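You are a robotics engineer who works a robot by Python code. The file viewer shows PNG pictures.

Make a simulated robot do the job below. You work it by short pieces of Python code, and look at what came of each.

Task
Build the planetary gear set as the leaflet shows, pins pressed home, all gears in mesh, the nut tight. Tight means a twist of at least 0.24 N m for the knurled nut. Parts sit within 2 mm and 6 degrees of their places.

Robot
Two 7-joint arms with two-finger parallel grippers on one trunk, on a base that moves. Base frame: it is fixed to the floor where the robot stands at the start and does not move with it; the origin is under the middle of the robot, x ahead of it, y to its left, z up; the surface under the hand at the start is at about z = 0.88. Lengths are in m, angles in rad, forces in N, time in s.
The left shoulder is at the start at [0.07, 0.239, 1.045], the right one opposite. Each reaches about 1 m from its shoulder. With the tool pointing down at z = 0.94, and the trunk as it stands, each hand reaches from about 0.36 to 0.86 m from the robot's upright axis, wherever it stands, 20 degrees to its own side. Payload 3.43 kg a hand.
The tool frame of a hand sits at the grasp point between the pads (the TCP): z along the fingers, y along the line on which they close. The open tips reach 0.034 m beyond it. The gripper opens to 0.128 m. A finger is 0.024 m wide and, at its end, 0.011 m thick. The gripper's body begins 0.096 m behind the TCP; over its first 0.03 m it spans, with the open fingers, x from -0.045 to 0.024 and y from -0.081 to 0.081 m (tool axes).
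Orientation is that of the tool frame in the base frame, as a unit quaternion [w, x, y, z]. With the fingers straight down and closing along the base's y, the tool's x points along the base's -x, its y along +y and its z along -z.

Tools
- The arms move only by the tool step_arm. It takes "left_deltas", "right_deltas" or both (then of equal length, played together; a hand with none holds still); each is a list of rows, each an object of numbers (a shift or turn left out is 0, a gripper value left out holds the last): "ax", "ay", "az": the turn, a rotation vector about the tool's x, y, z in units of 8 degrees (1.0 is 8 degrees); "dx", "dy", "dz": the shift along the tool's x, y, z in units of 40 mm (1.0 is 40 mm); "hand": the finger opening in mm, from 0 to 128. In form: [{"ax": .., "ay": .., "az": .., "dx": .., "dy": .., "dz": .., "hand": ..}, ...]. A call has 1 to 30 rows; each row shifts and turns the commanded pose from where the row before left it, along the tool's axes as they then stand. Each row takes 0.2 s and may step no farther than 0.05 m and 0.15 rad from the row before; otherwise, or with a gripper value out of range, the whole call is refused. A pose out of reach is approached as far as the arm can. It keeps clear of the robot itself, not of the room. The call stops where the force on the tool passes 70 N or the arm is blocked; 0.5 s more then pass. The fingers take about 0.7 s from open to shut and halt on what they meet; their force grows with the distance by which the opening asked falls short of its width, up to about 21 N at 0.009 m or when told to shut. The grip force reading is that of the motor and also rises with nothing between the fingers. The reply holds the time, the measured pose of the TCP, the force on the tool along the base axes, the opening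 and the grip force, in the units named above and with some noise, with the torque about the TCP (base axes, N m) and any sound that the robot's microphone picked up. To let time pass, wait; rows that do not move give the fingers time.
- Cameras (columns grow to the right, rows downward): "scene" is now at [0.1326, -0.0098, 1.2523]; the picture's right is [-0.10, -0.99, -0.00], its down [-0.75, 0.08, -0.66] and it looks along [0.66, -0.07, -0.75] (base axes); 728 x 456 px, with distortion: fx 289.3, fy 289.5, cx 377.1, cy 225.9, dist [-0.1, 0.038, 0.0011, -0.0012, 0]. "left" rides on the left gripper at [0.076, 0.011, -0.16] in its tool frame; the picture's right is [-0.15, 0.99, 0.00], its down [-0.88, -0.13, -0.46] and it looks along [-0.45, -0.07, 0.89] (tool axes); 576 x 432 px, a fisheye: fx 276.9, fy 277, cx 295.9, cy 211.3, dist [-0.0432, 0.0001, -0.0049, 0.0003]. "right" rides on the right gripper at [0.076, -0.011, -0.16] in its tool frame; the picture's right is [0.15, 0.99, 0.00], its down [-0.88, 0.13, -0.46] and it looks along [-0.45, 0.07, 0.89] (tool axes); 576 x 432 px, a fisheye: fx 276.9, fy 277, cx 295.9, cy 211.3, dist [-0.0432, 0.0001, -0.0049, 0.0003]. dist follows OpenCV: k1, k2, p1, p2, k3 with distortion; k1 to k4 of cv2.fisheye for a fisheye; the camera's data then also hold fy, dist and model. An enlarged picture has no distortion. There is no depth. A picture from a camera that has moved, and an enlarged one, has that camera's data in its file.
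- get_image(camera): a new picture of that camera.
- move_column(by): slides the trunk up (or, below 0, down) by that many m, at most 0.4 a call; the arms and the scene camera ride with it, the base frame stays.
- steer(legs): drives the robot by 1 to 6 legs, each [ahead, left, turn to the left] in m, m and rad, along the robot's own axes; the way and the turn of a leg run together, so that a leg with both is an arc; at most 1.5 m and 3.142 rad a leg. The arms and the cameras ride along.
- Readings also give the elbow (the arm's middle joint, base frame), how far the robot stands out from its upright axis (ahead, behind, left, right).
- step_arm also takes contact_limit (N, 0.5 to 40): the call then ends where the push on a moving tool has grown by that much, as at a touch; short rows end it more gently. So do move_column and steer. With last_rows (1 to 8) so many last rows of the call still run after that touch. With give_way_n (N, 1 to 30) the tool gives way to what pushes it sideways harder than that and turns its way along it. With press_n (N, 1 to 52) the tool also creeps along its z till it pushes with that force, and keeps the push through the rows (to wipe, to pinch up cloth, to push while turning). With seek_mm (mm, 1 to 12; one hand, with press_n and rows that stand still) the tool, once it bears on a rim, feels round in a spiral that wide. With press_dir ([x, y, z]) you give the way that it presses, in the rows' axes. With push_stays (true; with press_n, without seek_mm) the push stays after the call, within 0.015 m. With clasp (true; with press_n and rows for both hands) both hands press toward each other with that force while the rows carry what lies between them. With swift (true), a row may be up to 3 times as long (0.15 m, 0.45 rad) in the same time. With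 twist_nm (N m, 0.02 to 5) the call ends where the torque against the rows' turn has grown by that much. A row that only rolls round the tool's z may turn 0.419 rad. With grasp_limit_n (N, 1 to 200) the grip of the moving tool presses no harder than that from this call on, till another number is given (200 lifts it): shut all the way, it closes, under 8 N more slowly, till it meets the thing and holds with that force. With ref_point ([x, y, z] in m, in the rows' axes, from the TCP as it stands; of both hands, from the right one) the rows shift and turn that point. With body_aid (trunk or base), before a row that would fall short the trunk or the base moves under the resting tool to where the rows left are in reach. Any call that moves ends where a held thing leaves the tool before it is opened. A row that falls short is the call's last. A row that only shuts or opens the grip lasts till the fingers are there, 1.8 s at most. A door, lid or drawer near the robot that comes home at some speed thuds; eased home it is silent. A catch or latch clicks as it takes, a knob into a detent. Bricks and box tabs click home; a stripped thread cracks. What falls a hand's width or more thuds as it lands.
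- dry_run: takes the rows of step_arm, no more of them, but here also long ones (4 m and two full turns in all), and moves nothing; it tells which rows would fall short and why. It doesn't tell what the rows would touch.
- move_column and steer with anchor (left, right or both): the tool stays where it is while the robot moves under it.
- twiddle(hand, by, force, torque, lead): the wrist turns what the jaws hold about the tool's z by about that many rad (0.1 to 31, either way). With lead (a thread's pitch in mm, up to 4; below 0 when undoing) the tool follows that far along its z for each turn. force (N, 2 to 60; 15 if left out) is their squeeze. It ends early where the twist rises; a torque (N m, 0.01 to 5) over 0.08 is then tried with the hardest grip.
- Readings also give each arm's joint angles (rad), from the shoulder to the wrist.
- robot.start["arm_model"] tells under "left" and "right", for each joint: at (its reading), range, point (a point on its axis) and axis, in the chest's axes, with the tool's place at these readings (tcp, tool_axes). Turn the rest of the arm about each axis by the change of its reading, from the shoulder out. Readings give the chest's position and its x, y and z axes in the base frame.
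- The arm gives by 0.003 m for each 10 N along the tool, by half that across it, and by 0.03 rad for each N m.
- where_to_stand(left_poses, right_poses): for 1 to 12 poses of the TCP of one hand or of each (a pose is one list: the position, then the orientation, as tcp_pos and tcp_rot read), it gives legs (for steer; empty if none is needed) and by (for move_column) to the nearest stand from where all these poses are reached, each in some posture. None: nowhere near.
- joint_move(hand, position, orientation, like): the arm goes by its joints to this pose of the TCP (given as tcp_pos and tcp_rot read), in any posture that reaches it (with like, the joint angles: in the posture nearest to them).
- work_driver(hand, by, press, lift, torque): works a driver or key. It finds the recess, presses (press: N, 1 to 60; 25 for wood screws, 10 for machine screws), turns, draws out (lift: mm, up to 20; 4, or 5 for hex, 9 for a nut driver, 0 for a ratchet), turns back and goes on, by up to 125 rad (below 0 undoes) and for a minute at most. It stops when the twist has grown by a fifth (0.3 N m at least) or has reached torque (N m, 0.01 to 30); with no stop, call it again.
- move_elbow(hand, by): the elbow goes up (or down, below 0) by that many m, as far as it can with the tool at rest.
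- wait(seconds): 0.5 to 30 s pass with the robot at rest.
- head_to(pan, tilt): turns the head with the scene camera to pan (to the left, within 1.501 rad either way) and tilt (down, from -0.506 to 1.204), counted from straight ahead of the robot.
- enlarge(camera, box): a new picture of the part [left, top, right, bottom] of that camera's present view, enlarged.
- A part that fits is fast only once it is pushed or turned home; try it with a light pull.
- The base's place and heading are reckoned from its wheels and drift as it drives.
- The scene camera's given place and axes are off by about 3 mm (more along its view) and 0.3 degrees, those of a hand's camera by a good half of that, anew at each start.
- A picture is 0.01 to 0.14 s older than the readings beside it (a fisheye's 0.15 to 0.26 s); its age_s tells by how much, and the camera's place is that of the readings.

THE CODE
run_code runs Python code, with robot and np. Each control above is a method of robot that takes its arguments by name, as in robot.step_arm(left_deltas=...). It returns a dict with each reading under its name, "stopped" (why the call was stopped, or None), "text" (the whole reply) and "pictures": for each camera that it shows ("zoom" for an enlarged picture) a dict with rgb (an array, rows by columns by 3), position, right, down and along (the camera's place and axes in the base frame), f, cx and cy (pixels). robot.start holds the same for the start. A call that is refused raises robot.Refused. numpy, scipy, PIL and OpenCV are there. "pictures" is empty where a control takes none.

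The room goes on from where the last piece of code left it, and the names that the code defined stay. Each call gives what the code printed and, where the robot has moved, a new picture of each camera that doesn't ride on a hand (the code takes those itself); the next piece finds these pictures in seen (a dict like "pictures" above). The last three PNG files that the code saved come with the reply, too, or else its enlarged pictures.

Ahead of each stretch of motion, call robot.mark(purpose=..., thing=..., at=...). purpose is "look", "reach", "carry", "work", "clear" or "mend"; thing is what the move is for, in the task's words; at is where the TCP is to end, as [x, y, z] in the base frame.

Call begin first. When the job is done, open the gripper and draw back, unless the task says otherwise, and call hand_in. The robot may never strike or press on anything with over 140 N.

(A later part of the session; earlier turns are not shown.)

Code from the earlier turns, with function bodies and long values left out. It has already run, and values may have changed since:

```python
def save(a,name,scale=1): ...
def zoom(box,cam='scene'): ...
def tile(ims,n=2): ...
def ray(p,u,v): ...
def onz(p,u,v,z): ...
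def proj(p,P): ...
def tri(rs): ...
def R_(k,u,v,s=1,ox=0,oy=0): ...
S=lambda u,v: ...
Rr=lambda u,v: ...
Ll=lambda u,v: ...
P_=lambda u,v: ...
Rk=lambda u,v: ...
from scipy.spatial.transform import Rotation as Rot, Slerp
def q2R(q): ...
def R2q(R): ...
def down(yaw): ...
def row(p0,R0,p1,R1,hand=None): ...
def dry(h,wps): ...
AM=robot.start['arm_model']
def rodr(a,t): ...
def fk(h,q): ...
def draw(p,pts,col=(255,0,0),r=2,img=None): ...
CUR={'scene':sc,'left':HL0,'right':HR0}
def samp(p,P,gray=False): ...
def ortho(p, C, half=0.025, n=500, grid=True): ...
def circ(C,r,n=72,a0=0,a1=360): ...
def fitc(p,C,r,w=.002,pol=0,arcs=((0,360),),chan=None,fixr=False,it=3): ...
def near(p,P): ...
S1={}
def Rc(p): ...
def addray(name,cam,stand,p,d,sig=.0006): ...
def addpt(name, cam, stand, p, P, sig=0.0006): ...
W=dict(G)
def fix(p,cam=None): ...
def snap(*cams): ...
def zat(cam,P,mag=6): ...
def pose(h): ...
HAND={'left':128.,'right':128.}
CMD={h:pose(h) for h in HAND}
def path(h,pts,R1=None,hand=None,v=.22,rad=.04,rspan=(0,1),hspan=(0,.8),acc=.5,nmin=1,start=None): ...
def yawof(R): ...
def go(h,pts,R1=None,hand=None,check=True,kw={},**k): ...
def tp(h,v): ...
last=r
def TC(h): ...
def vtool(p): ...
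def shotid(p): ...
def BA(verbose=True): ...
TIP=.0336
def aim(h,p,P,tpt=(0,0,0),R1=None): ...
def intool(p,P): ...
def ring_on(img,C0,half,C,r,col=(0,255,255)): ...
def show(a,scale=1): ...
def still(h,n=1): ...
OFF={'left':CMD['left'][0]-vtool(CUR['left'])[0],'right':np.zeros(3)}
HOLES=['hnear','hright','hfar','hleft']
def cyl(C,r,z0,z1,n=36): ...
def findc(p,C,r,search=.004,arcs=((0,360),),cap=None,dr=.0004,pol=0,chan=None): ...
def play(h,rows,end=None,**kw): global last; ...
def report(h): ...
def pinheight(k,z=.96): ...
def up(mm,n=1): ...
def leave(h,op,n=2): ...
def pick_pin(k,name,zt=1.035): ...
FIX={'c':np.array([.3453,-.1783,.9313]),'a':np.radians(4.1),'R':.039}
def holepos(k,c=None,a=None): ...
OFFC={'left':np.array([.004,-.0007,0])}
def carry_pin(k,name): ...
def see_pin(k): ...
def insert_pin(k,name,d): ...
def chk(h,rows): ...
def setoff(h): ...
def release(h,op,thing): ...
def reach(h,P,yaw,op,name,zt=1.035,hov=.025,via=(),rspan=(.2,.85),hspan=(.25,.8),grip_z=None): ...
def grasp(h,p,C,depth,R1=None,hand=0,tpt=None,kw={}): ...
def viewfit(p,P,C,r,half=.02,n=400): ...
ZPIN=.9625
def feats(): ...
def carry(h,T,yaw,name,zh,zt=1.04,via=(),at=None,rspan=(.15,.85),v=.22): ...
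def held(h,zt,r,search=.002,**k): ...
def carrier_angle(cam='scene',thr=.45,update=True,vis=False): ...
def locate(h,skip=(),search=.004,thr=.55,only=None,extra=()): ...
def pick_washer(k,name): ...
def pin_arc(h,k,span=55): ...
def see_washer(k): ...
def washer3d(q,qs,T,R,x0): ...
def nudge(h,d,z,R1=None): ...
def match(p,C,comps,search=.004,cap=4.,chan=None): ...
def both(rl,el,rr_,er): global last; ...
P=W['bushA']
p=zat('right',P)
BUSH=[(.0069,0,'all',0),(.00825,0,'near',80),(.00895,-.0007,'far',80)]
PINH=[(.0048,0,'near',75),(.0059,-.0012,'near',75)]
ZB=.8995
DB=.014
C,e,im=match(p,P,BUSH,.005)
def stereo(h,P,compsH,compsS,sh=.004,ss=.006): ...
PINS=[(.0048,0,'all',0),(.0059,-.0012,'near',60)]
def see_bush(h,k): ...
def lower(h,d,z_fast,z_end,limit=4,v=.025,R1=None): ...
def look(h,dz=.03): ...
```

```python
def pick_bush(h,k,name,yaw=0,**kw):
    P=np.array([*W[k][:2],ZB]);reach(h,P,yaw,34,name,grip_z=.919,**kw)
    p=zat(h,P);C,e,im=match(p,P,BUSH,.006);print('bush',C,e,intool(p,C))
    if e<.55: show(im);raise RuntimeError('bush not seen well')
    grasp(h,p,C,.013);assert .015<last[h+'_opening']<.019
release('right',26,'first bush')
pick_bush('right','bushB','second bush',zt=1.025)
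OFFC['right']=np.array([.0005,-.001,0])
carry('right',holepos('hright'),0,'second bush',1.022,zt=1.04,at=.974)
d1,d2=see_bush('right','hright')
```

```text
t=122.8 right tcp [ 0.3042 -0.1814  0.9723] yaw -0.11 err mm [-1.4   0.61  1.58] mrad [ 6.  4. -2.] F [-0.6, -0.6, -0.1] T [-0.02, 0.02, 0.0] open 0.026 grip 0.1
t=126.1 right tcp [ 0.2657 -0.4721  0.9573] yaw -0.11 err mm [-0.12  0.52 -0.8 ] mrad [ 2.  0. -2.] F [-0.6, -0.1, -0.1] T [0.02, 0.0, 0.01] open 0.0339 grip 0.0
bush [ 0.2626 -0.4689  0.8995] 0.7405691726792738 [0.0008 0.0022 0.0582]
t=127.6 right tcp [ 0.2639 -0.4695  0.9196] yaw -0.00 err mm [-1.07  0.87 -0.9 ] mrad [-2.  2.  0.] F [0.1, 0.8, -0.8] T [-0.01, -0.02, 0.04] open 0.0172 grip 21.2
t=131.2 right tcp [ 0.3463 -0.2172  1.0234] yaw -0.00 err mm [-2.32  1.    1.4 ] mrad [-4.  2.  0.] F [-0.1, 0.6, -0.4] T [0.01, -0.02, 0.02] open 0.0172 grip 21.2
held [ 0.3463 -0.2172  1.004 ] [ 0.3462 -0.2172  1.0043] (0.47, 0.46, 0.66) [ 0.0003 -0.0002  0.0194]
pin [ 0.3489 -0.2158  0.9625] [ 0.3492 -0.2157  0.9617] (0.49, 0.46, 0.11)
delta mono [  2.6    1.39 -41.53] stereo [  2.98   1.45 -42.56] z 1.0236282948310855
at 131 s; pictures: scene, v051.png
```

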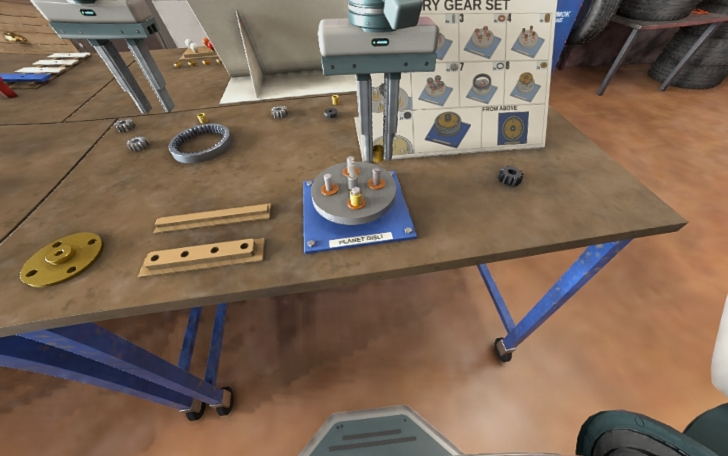

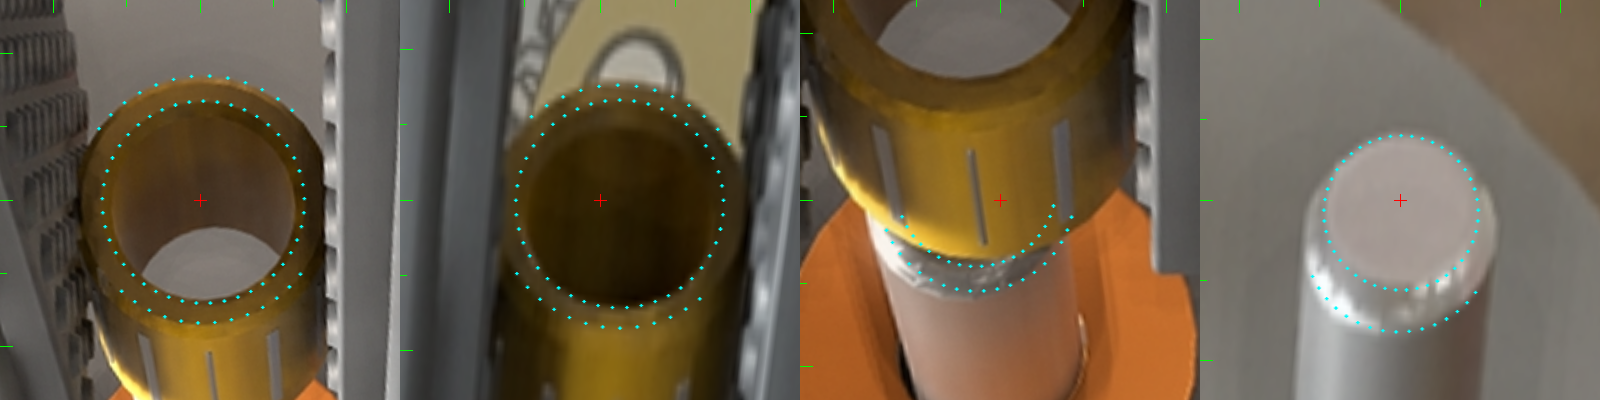

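```python
z=lower('right',[.0027,.0014],1.004,.972,limit=5);look('right')
snap('left','scene','right')
ims=[]
for k,z_,r in (('bushD',ZB,.0069),('bushC',ZB,.0069),('nut',.893,.005),('plB',.898,.0095)):
    for c in ('left','scene'):
        P=np.array([*W[k][:2],z_]);q=zat(c,P);ims.append(ortho(q,P,.03,400))
show(tile(ims,4))
show(tile([CUR['left'],zoom([60,0,520,330],'left')]),1.5)
```

```text
t=134.4 right tcp [ 0.3491 -0.2155  0.9744] yaw -0.00 err mm [-2.22  1.3   4.03] mrad [-4.  2.  0.] F [-0.2, -0.4, 0.0] T [-0.05, -0.02, 0.02] open 0.0172 grip 21.5
   > stopped in row 12 (right hand): the force on the tool changed by as much as was asked; the commanded pose now lies on the row's line, as far along as the tool got
z 0.9743
at 134 s; pictures: scene, v052.png, v053.png, v054.png
```

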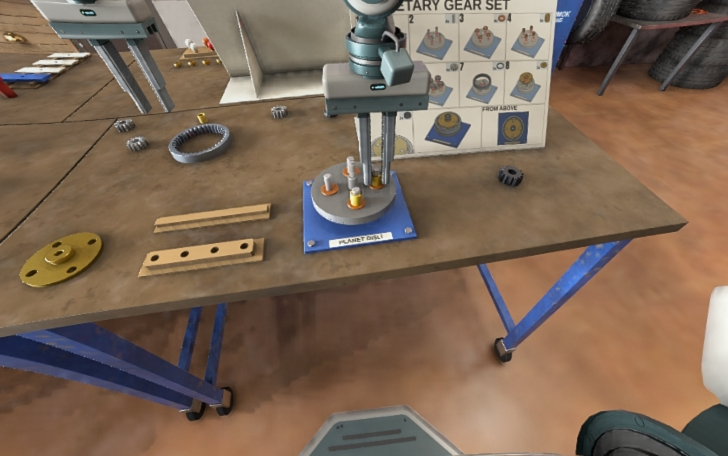

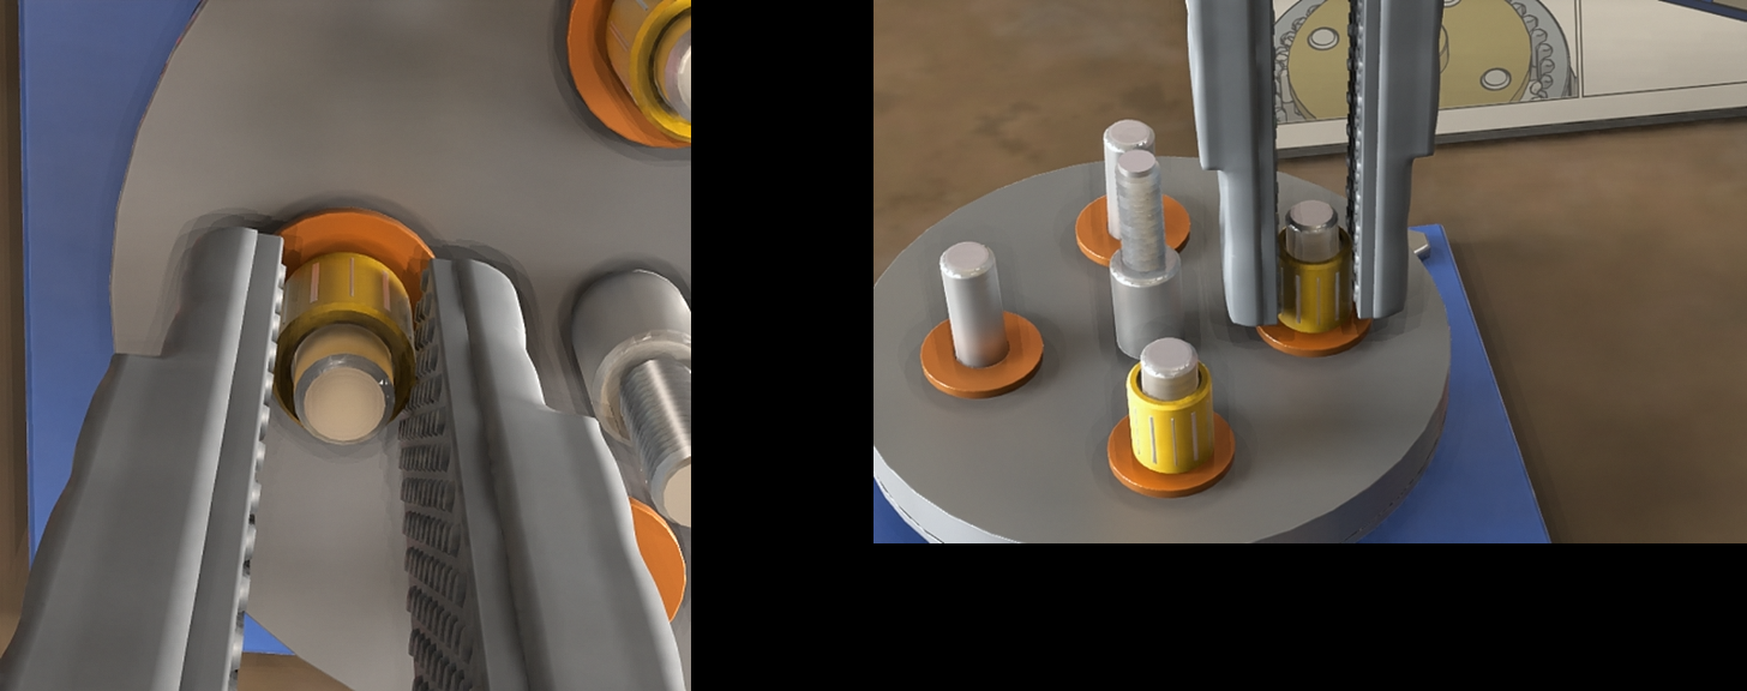

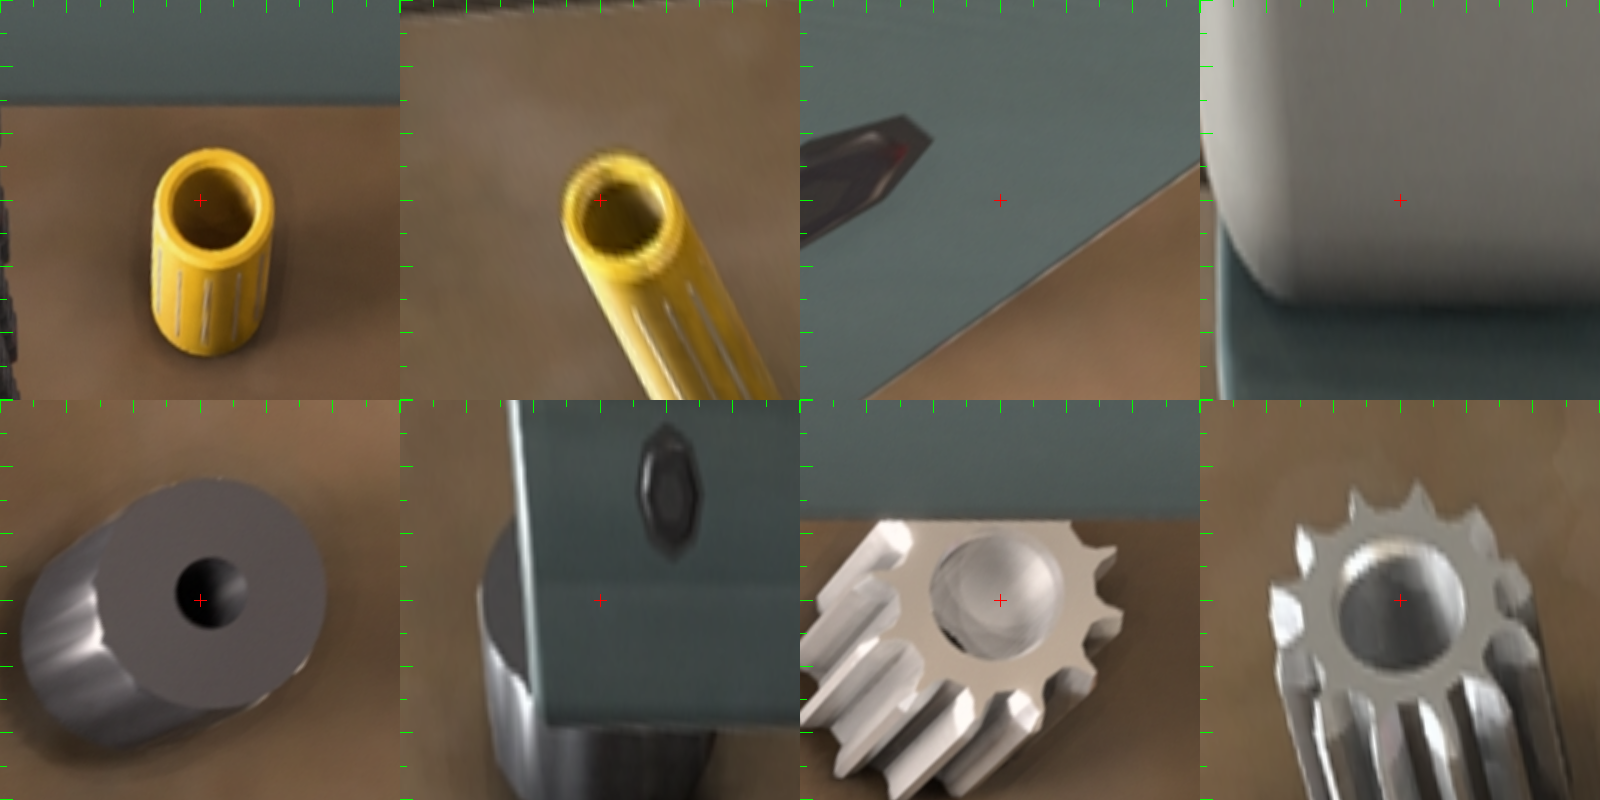

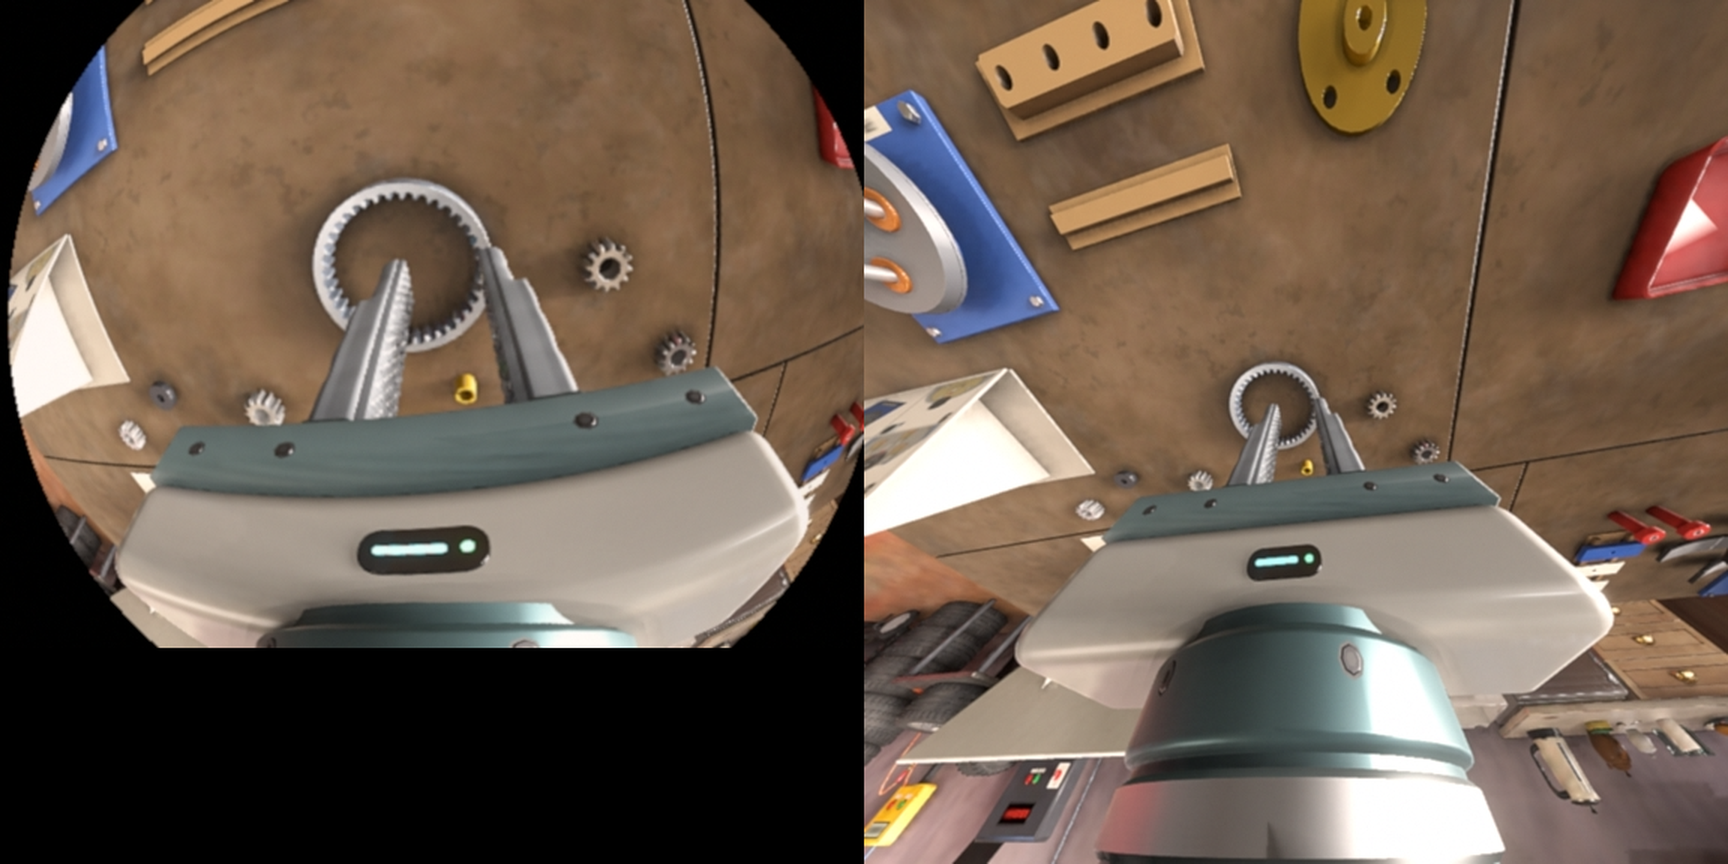

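```python
zw=fix(zoom([60,0,520,330],'left'),'left')
o,d=R_(zw,897,762,1.5,864);print('back board top corner',[o+d*(y-o[1])/d[1] for y in (-.28,-.31)])
o,d=R_(zw,1120,757,1.5,864);print('edge',[o+d*(x-o[0])/d[0] for x in (.82,.85,.88)])
Pa=np.array([.752,-.243,.898]);q=zat('left',Pa);qa=ortho(q,Pa,.03,400)
q2=zat('right',W['sun']);
release('right',26,'second bush')
p0=CMD['right'][0]
rows,end=path('right',[[p0[0],p0[1],1.03],[.30,-.36,1.035],[.253,-.49,1.0]],-41,hand=62,rspan=(.25,.95),hspan=(.3,.9),rad=.04);chk('right',rows);play('right',rows,end)
robot.mark(purpose='reach',thing='third bush',at=[.708,.201,.92])
before={h:pose(h)[0] for h in HAND};xy0=np.array(last['robot x, y, heading'])
last=robot.steer(legs=[[.145,0,0]]);print(last['text'])
for h in HAND: CMD[h]=pose(h)
snap('left','right','scene')
ims=[qa]
for k,c in (('post','scene'),('post','right'),('bushD','left'),('sun','right'),('bNL','scene'),('bNR','scene'),('bFL','scene')):
    P=W[k] if k!='bushD' else np.array([.7077,.201,ZB]);S1[k,c,5]=zat(c,P);ims.append(ortho(S1[k,c,5],P,.03,400))
show(tile(ims,4))
```

```text
back board top corner [array([ 0.8431, -0.28  ,  1.1495]), array([ 0.8646, -0.31  ,  1.1476])]
edge [array([ 0.82  , -0.002 ,  1.1513]), array([ 0.85  , -0.0216,  1.1486]), array([ 0.88  , -0.0412,  1.1458])]
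t=135.0 right tcp [ 0.3491 -0.2155  0.9747] yaw -0.11 err mm [-2.22  1.3   0.4 ] mrad [-2.  4. -2.] F [0.2, 0.0, 0.6] T [-0.01, 0.0, 0.0] open 0.0261 grip 0.1
t=138.3 right tcp [ 0.2535 -0.4892  1.0004] yaw -40.86 err mm [0.5 0.8 0.4] mrad [0.  0.  2.5] F [-0.2, 0.1, -0.3] T [-0.01, -0.01, 0.03] open 0.0619 grip 0.0
time_s: 140.5
left_tcp_pos: [0.7092, 0.2039, 1.0218]
left_tcp_rot: [-0.002, -0.001, 1.0, 0.001]
left_wrist_force: [-0.1, -0.2, 0.3]
left_torque: [0.0, -0.04, 0.01]
left_opening: 0.0349
left_grip_force: 0.1
left_joint angles: [1.984, 0.661, -1.777, 1.087, -1.307, 1.768, -2.724]
left_elbow: [0.3918, 0.306, 1.1856]
right_tcp_pos: [0.3985, -0.4873, 1.0004]
right_tcp_rot: [0.0, 0.349, 0.937, 0.0]
right_wrist_force: [-0.4, 0.0, -0.9]
right_torque: [0.01, -0.03, -0.02]
right_opening: 0.0619
right_grip_force: 0.1
right_joint angles: [2.534, 1.065, -2.121, 2.276, 2.1, -1.55, 1.792]
right_elbow: [0.2111, -0.7712, 1.2275]
trunk travel left (down, up): [-0.527, 0.413]
robot x, y, heading: [-0.0082, -0.171, -0.002]
stands out: [0.769, 0.299, 0.553, 0.68]
chest position: [-0.0036, -0.1719, 1.0471]
chest axes: [[1.0, 0.0019, -0.0034], [-0.0019, 1.0, 0.0002], [0.0034, -0.0002, 1.0]]
head pan, tilt: [-0.101, 0.848]
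Traceback (most recent call last):
  File "code53", line 17, in <module>
    P=W[k] if k!='bushD' else np.array([.7077,.201,ZB]);S1[k,c,5]=zat(c,P);ims.append(ortho(S1[k,c,5],P,.03,400))
                                                                  ~~~^^^^^
  File "code13", line 16, in zat
    return fix(robot.enlarge(camera=cam,box=[int(round(x)) for x in b])['pictures']['zoom'],cam)
               ~~~~~~~~~~~~~^^^^^^^^^^^^^^^^^^^^^^^^^^^^^^^^^^^^^^^^^^^
Refused: the op, or a key or number that it needs
at 140 s; pictures: scene, 521_zoom.png, 522_zoom.png, 530_zoom.png
```

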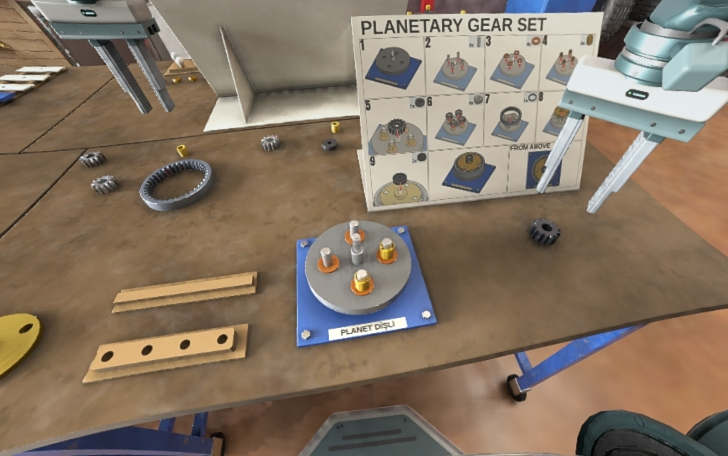

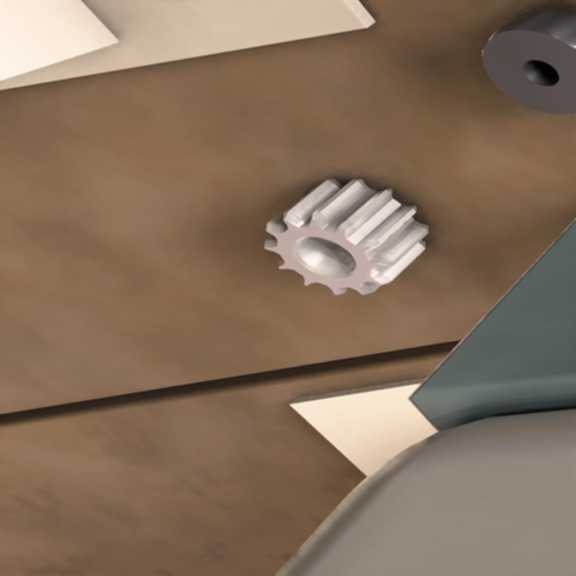

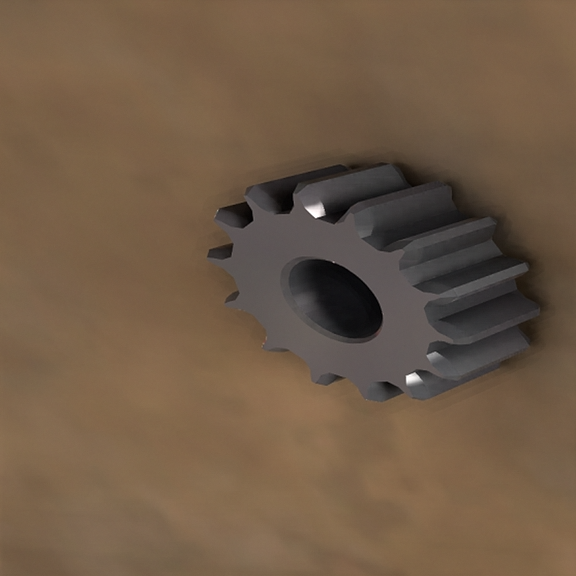

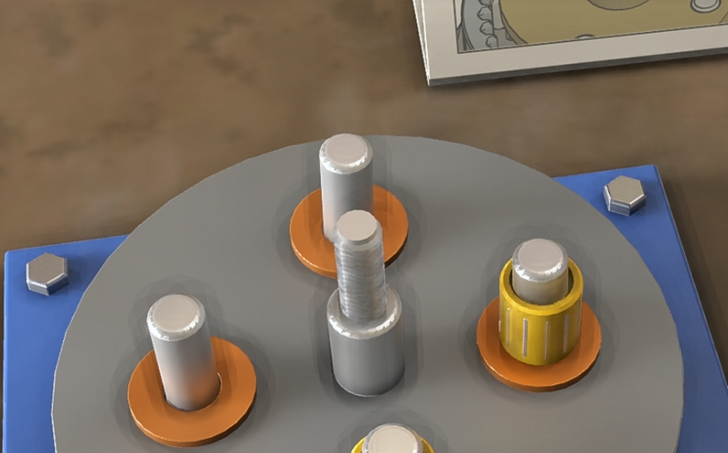

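```python
W['bushD']=np.array([.7077,.201,ZB]);W['plA']=np.array([.752,-.243,.898]);W['nut'][2]=.893
ims=[]
for k,c in (('bushD','left'),('bushD','scene'),('bushC','scene'),('sun','right'),('plB','left'),('plC','left'),('plD','left')):
    S1[k,c,5]=zat(c,W[k]);ims.append(ortho(S1[k,c,5],W[k],.03,400))
show(tile([qa]+ims,4))
x=carrier_angle(update=False,vis=True)
Pb=W['bushD'];p=zat('left',Pb);C,e,im=match(p,Pb,BUSH,.007);print('bushD',C,e,intool(p,C))
print(vtool(CUR['left'])[0],yawof(vtool(CUR['left'])[1]),yawof(CMD['left'][1]),CMD['left'][1].apply([0,0,1]),vtool(CUR['left'])[1].apply([0,0,1]))
```

```text
hnear [-1.04  0.4 ] 0.67
   hright [0.92 2.08] 0.63
   hfar [-0.6  0.8] 0.53
   hleft [-0.28  1.76] 0.56
   post [0.84 1.28] 0.68
  shift [0.2  1.29] angle 5.002273445281054 [ 1.28  0.32 -0.14 -0.74  0.76  1.07 -0.1  -0.51 -0.64  0.01]
bushD [0.7069 0.2016 0.8995] 0.6934675493824666 [ 0.002  -0.0017  0.1209]
[0.7092 0.2033 1.0204] 0.14174291193312277 0.11482104772023606 [-0.004  0.002 -1.   ] [-0.0026  0.0006 -1.    ]
at 140 s; pictures: v055.png, v056.png
```

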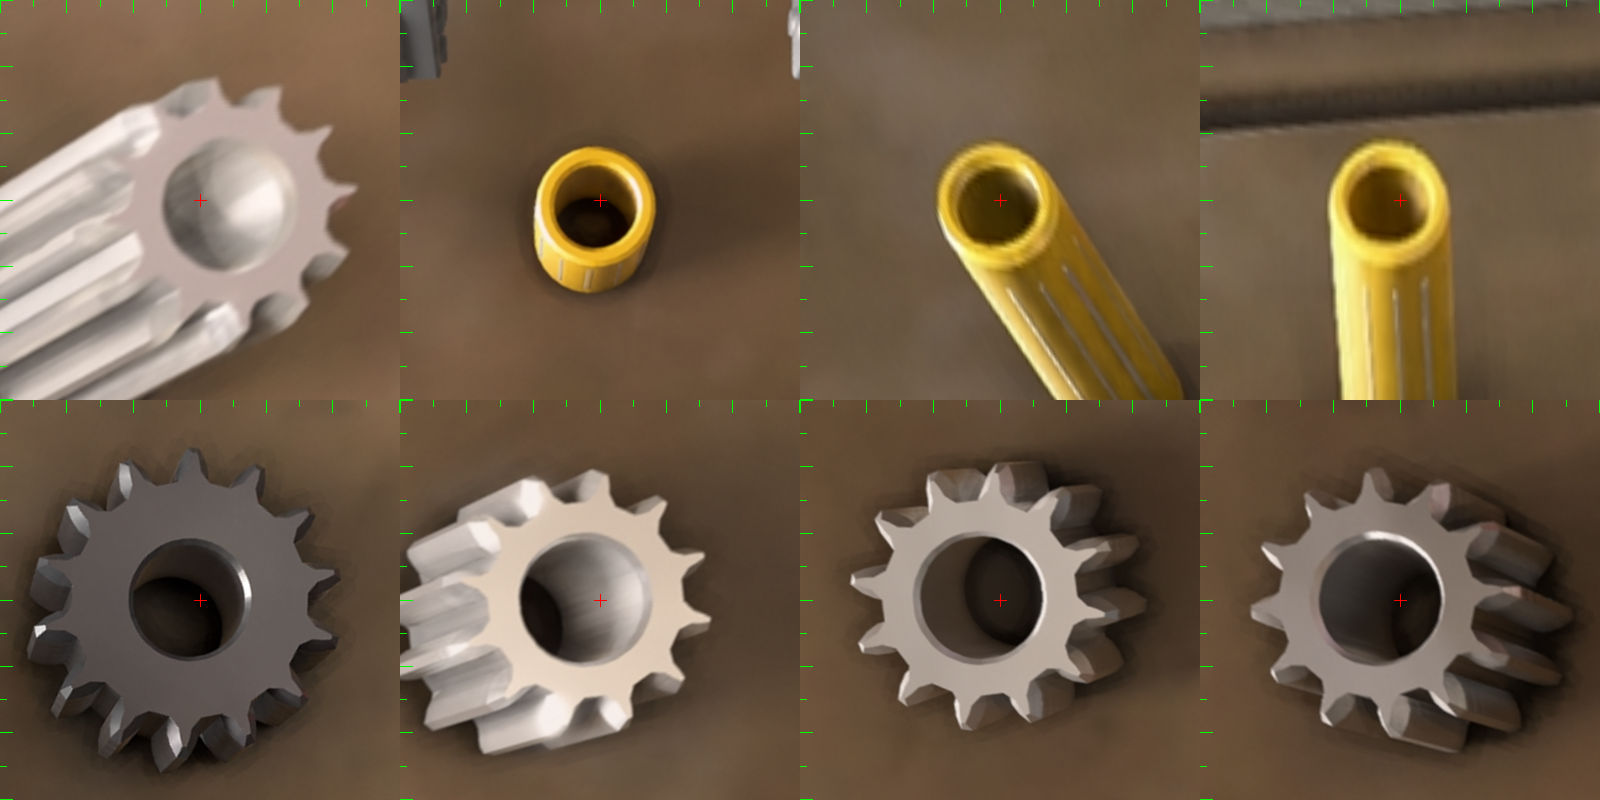

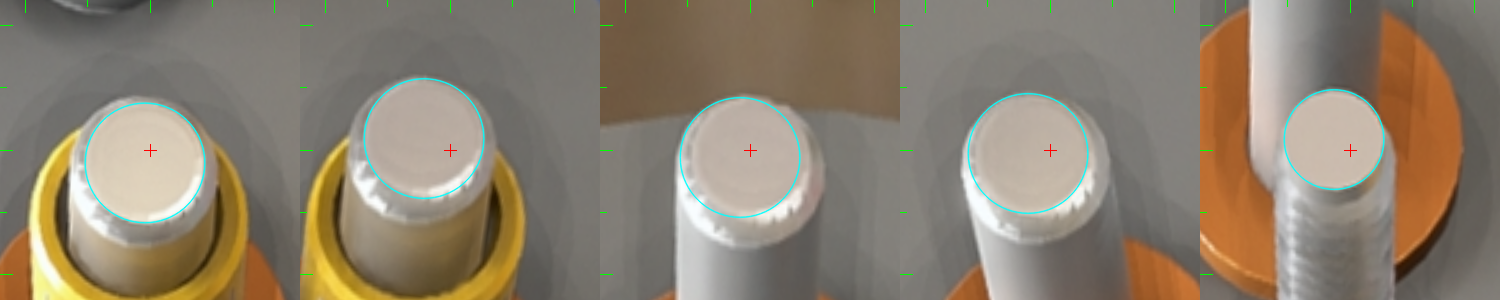

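```python
FIX['c'][1]+=.001
for k in HOLES+['post']: W[k][1]+=.001
W['plA']=np.array([.7515,-.2465,.898]);W['bushC']=np.array([.7584,-.1445,ZB])
CMD['left']=(CMD['left'][0],down(0));CMD['right']=(CMD['right'][0],down(-41))
tg=aim('left',p,C,(0,0,TIP-.013));rows,end=path('left',[tg],v=.14);chk('left',rows);play('left',rows+[dict(hand=0)],end);snap('left');setoff('left')
assert .015<last['left_opening']<.019
OFFC['left']=np.array([.002,.0015,0])
carry('left',holepos('hfar'),0,'third bush',1.025,zt=1.04,at=.974,via=[[.42,-.08,1.04]])
print(last['left_joint angles'],OFFC)
d1,d2=see_bush('left','hfar')
```

```text
t=142.3 left tcp [0.7074 0.2013 0.9212] yaw 0.23 err mm [ 0.43 -0.92 -0.3 ] mrad [2. 6. 4.] F [0.2, 0.2, 0.7] T [-0.01, -0.02, 0.0] open 0.0164 grip 21.3
t=146.8 left tcp [ 0.3874 -0.1718  1.0235] yaw 0.11 err mm [ 1.2   1.18 -1.5 ] mrad [2. 6. 2.] F [0.1, 0.8, 0.7] T [0.0, -0.03, 0.0] open 0.0164 grip 20.9
[2.204, 0.302, -1.621, 2.066, -0.963, 1.421, -1.442] {'left': array([-0.0011, -0.0016,  0.0014]), 'right': array([ 0.0021, -0.0013, -0.0016])}
held [ 0.3875 -0.1714  1.004 ] [ 0.3882 -0.1714  1.0023] (0.42, 0.45, 0.59) [-0.001  -0.0001  0.0212]
pin [ 0.3842 -0.1733  0.9625] [ 0.3849 -0.1734  0.9604] (0.53, 0.45, 1.01)
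delta mono [ -3.31  -1.99 -41.47] stereo [ -3.33  -2.01 -41.89] z 1.0235660846384707
at 147 s; pictures: scene, v057.png
```

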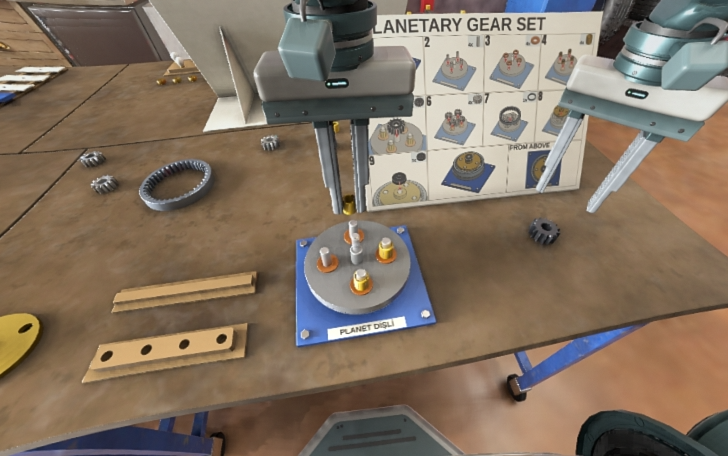

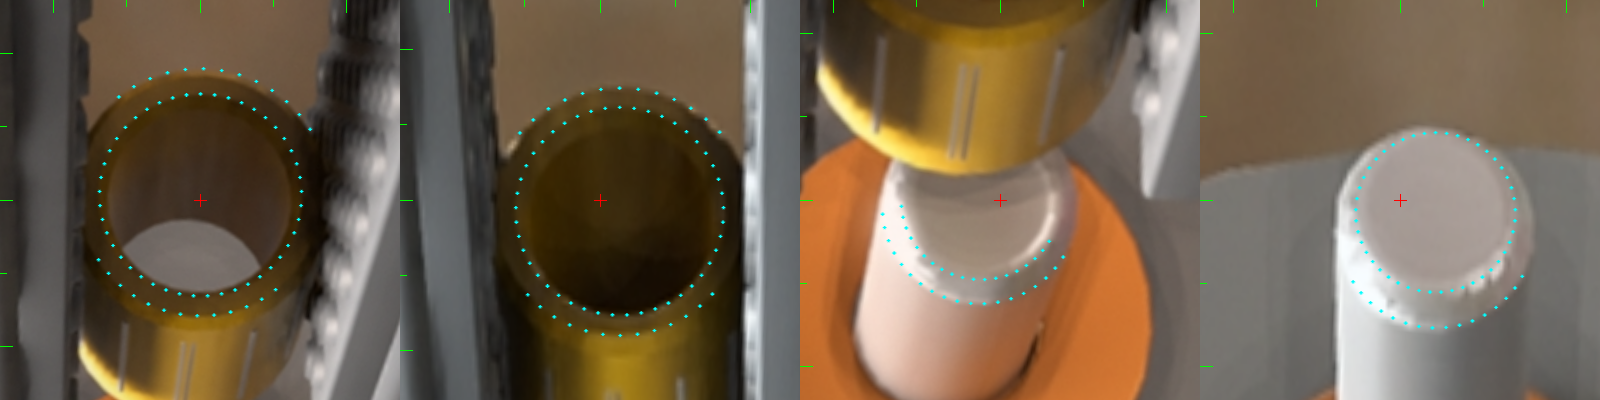

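```python
z=lower('left',[-.0033,-.0020],1.005,.9735,limit=5);look('left')
# obstacle clouds: leaflet wedge and back board wedge
def wedge(b0,b1,t0,t1,f0,f1):
    b0,b1,t0,t1,f0,f1=map(np.array,(b0,b1,t0,t1,f0,f1));o=[]
    for s in np.linspace(0,1,60):
        b,t,f=b0+(b1-b0)*s,t0+(t1-t0)*s,f0+(f1-f0)*s
        o+=[b+(t-b)*u for u in np.linspace(0,1,45)]+[b+(f-b)*u for u in np.linspace(0,1,15)]
        if .1<s<.9: o+=[f+(b+(t-b)*.85-f)*u for u in np.linspace(0,1,30)]
    return np.array(o)
from scipy.spatial import cKDTree
OB={'leaflet':cKDTree(wedge([.477,-.198,.88],[.507,-.617,.88],[.626,-.187,1.152],[.656,-.606,1.152],[.668,-.185,.88],[.698,-.604,.88])),
    'board':cKDTree(wedge([1.0,.215,.88],[1.035,-.29,.88],[.82,.2,1.15],[.855,-.305,1.15],[.805,.189,.88],[.84,-.314,.88]))}
def box(x,y,z,n=6): return np.array([[a,b,c] for a in np.linspace(*x,n) for b in np.linspace(*y,2*n) for c in np.linspace(*z,n)])
def hull(op):
    t=np.radians(np.arange(0,360,20))
    return np.vstack([box((-.012,.012),(-op/2-.017,op/2+.017),(-.096,.034),4),box((-.047,.027),(-.088,.088),(-.165,-.096)),box((.05,.115),(-.02,.045),(-.215,-.14),4)]+[np.stack([.046*np.cos(t),.046*np.sin(t),z+0*t],1) for z in np.linspace(-.28,-.165,6)])
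def shoulder(h):
    return np.array(last['chest position'])+np.array(last['chest axes']).T@AM[h]['point'][1]
def clearance(h,rows,op=.06,start=None,swivel=(10,50)):
    p,R=start or CMD[h];H=hull(op);S=shoulder(h);out={k:[9,9] for k in OB};ds=[]
    for r in rows:
        p=p+R.apply([r.get(k,0)*.04 for k in ('dx','dy','dz')]);R=R*Rot.from_rotvec([r.get(k,0)*np.radians(8) for k in ('ax','ay','az')])
        Wr=p+R.apply([0,0,-.236]);D=np.linalg.norm(Wr-S);ds.append(D);u=(Wr-S)/D
        a=(.43**2-.338**2+D*D)/2/D;hh=np.sqrt(max(.43**2-a*a,0));side=np.cross([0,0,1.],u);side/=np.linalg.norm(side);side*=1 if h=='left' else -1;upv=np.cross(u,np.cross([0,0,1.],u));upv/=np.linalg.norm(upv)
        FA=np.vstack([np.linspace(S+a*u+hh*(np.cos(np.radians(s))*side+np.sin(np.radians(s))*upv),Wr,25) for s in swivel])
        for k,t in OB.items():
            out[k][0]=min(out[k][0],t.query(p+R.apply(H))[0].min());out[k][1]=min(out[k][1],t.query(FA)[0].min()-.048)
    print('clearance (hand, forearm)',{k:np.round(v,3) for k,v in out.items()},'shoulder-wrist',round(min(ds),3),round(max(ds),3))
p0=CMD['left'][0];P=W['bushC']
VIA=[[.44,-.05,1.035],[.74,-.03,1.02]]
rows,end=path('left',[[p0[0],p0[1],1.035]]+VIA+[[P[0],P[1],1.003],[P[0],P[1],.958]],0,rad=.035);print(len(rows));clearance('left',rows,.034);print(robot.dry_run(left_deltas=rows[:30])['text'])
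```

```text
t=149.4 left tcp [ 0.3854 -0.1735  0.9745] yaw 0.12 err mm [ 2.5   1.48 -0.43] mrad [6. 6. 2.] F [-0.1, 2.5, 1.3] T [0.1, -0.04, -0.03] open 0.0164 grip 21.0
z 0.9744
17
clearance (hand, forearm) {'leaflet': array([0.029, 0.06 ]), 'board': array([0.033, 0.048])} shoulder-wrist 0.44 0.749
every row is in reach
at 149 s; pictures: scene, v058.png
```

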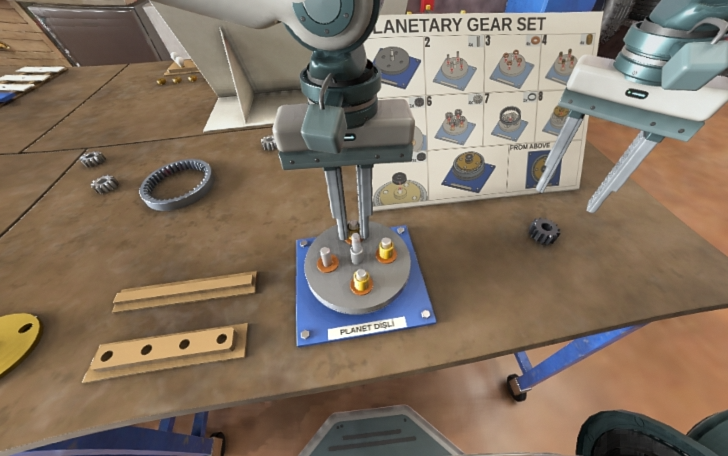

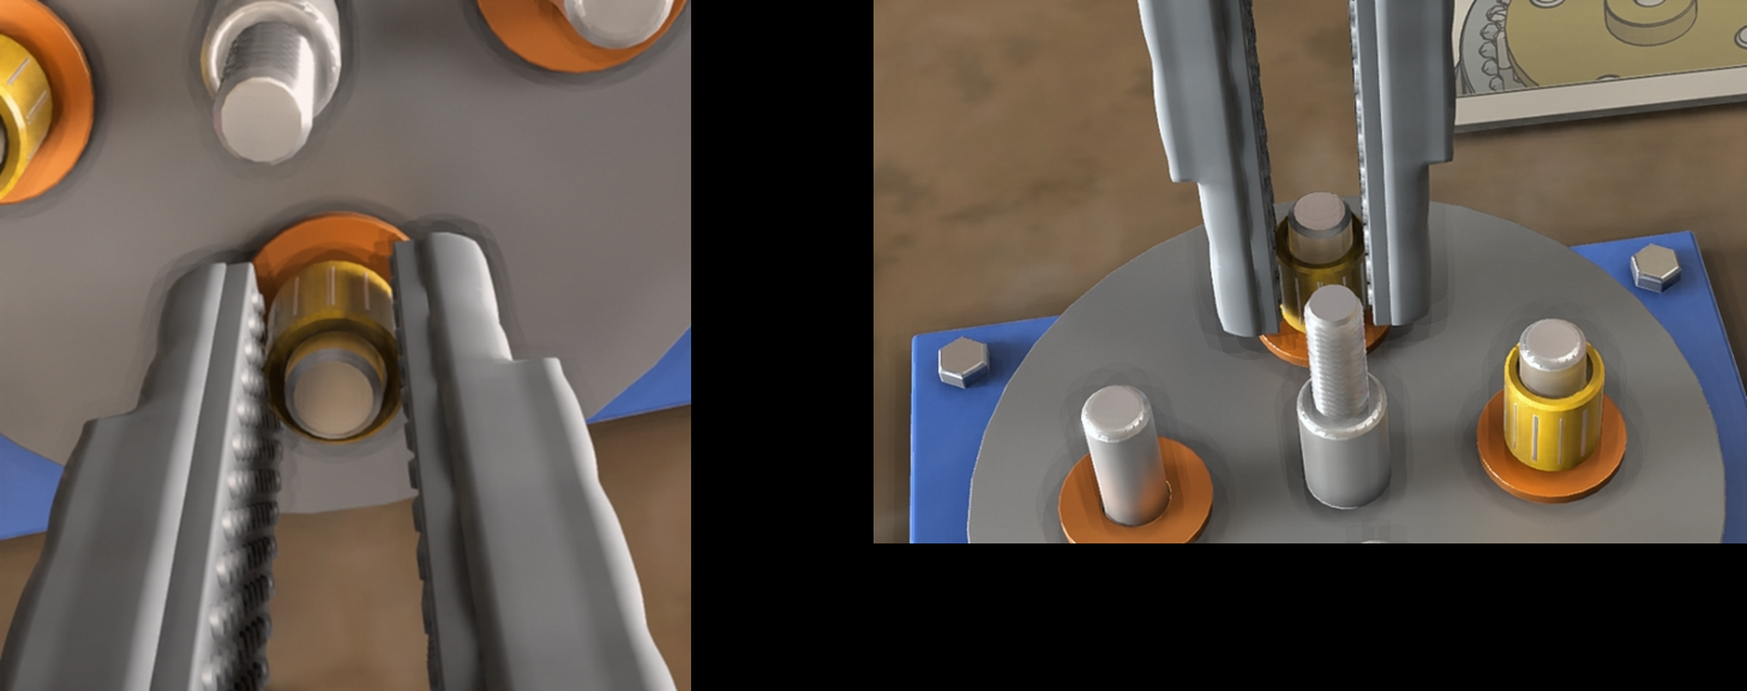

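```python
release('left',26,'third bush')
robot.mark(purpose='reach',thing='fourth bush',at=[P[0],P[1],.92])
p0=CMD['left'][0];T=P+[-.001,-.001,0]
rows,end=path('left',[[p0[0],p0[1],1.03],[.44,-.05,1.03],[.735,-.03,1.0],[T[0],T[1],.985],[T[0],T[1],.958]],0,hand=34,hspan=(.2,.6),rad=.035,v=.2)
clearance('left',rows,.034);chk('left',rows);play('left',rows+still('left'),end);snap('left','scene');setoff('left')
print(last['left_joint angles'],last['left_elbow'],last['chest position'])
p=zat('left',P);C,e,im=match(p,P,BUSH,.006);print(C,e,intool(p,C))
S1['plA','left',6]=zat('left',W['plA']);S1['nut','left',6]=zat('left',W['nut'])
show(tile([im,ortho(S1['plA','left',6],W['plA'],.03,400),ortho(S1['nut','left',6],W['nut'],.03,400)],3),1.3);show(CUR['left'],1.8)
```

```text
t=150.0 left tcp [ 0.3846 -0.175   0.9748] yaw 0.11 err mm [ 1.7  -0.02 -0.13] mrad [0. 4. 2.] F [-0.3, 0.7, 0.0] T [-0.04, -0.03, -0.01] open 0.0255 grip 0.0
clearance (hand, forearm) {'leaflet': array([0.027, 0.059]), 'board': array([0.036, 0.049])} shoulder-wrist 0.44 0.745
t=154.0 left tcp [ 0.7585 -0.1443  0.9538] yaw 0.00 err mm [ 1.1  1.2 -4.2] mrad [2. 6. 0.] F [0.3, 0.0, 0.2] T [-0.02, 0.0, -0.01] open 0.0344 grip 0.0
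[1.838, 0.021, -1.745, 0.726, -1.265, 1.663, -2.449] [0.4781, 0.0493, 1.1544] [-0.0034, -0.1734, 1.0462]
[ 0.7598 -0.1439  0.8995] 0.7248592429539232 [-0.002  0.001  0.056]
at 154 s; pictures: scene, v059.png, v060.png
```

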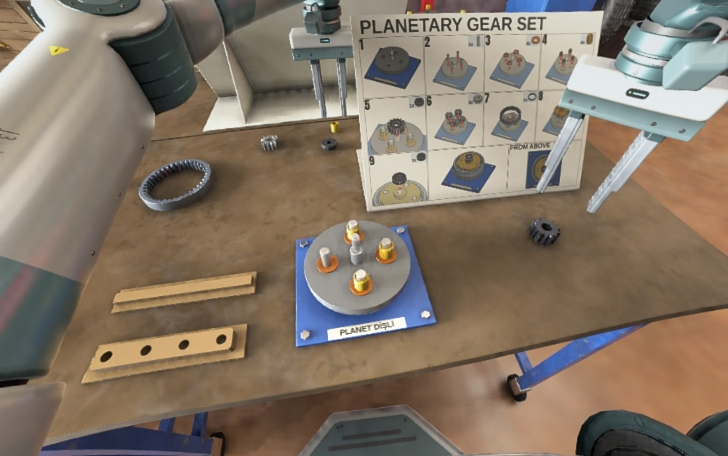

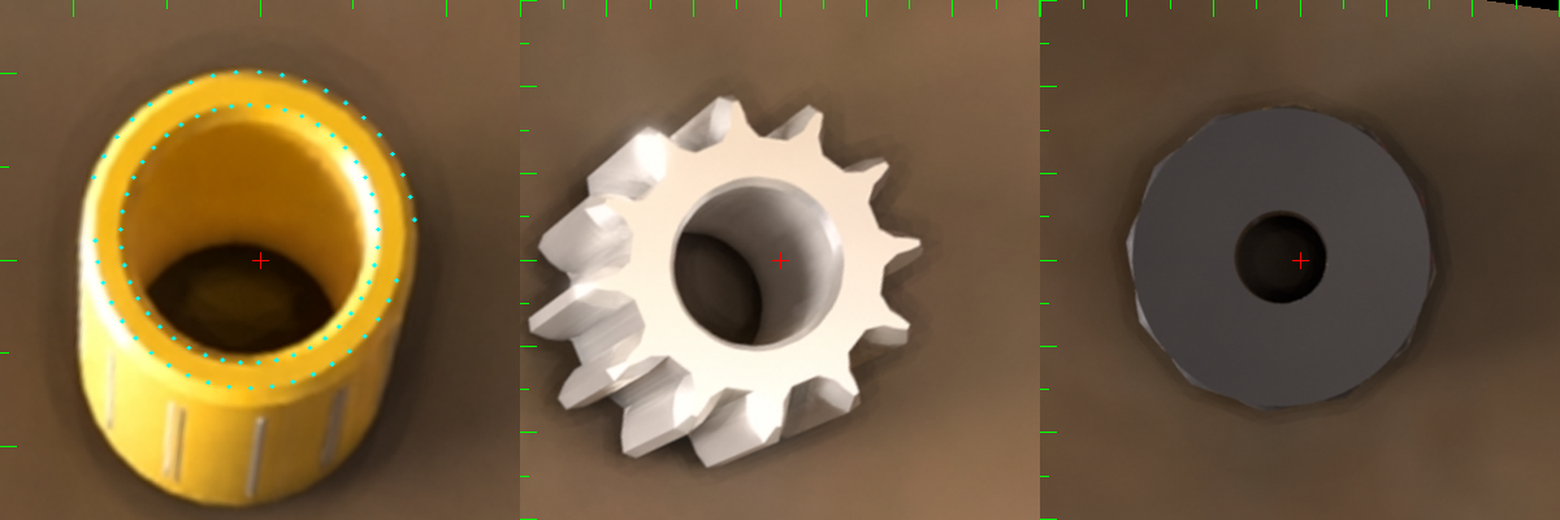

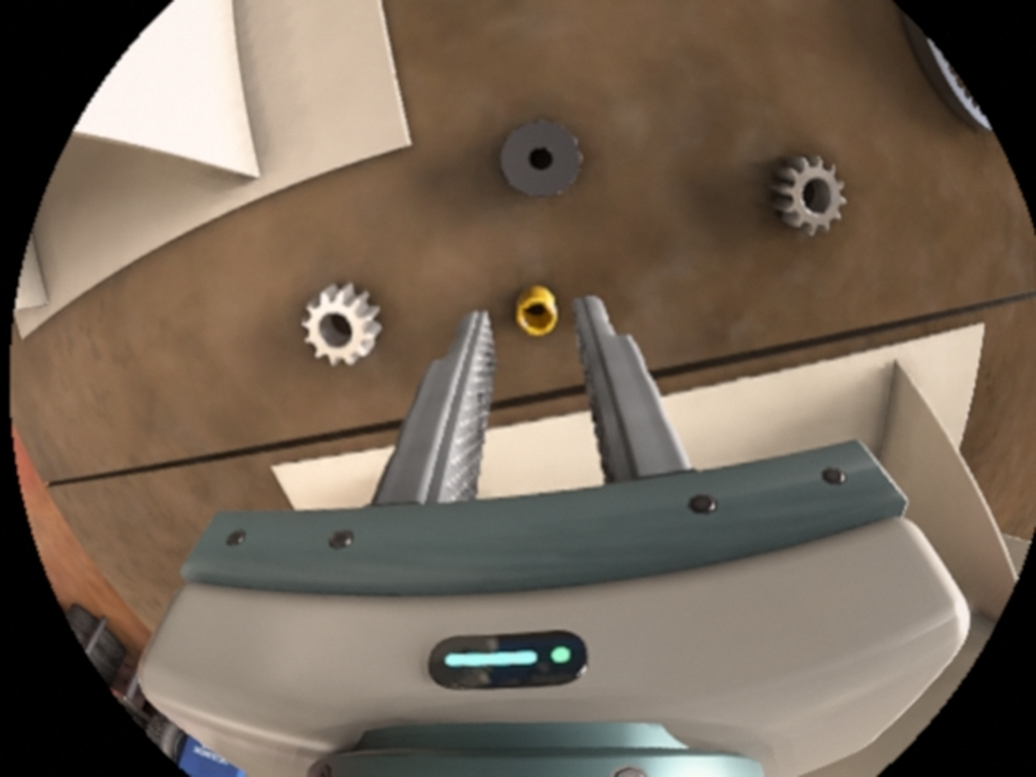

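```python
W['plA']=np.array([.7508,-.244,.898]);W['nut']=np.array([.688,-.132,.893])
grasp('left',p,C,.013);assert .015<last['left_opening']<.019
h='left';p0=CMD[h][0];T=holepos('hleft')+[-.0015,-.002,0]
robot.mark(purpose='carry',thing='fourth bush',at=[T[0],T[1],.974])
rows,end=path(h,[[p0[0],p0[1],.975],[.735,-.03,1.0],[.45,-.04,1.04],[T[0],T[1],1.04],[T[0],T[1],1.025]],0,rad=.035,v=.2)
clearance(h,rows,.02);chk(h,rows);play(h,rows+still(h),end);snap(h,'scene');OFFC[h]=CMD[h][0]-vtool(CUR[h])[0];print(OFFC)
d1,d2=see_bush('left','hleft')
```

```text
t=155.7 left tcp [ 0.7603 -0.1441  0.9202] yaw -0.23 err mm [ 1.18  0.39 -2.39] mrad [ 0. -2. -4.] F [-0.2, 0.1, -1.0] T [-0.02, 0.01, 0.0] open 0.0169 grip 21.0
clearance (hand, forearm) {'leaflet': array([0.029, 0.056]), 'board': array([0.037, 0.039])} shoulder-wrist 0.409 0.742
t=159.6 left tcp [ 0.3436 -0.1396  1.0251] yaw -0.11 err mm [2.62 0.8  0.1 ] mrad [ 4.  4. -2.] F [0.3, 0.7, -0.6] T [0.01, -0.03, 0.05] open 0.0169 grip 21.2
{'left': array([-0.0025, -0.0001,  0.0003]), 'right': array([ 0.0021, -0.0013, -0.0016])}
held [ 0.3428 -0.1403  1.0051] [ 0.3432 -0.1403  1.0043] (0.48, 0.5, 0.03) [ 0.0002 -0.0001  0.0204]
pin [ 0.3413 -0.1376  0.9625] [ 0.3409 -0.1375  0.9636] (0.53, 0.5, 0.2)
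delta mono [ -1.55   2.71 -42.62] stereo [ -2.24   2.79 -40.74] z 1.0247183436185685
at 160 s; pictures: scene, v061.png
```

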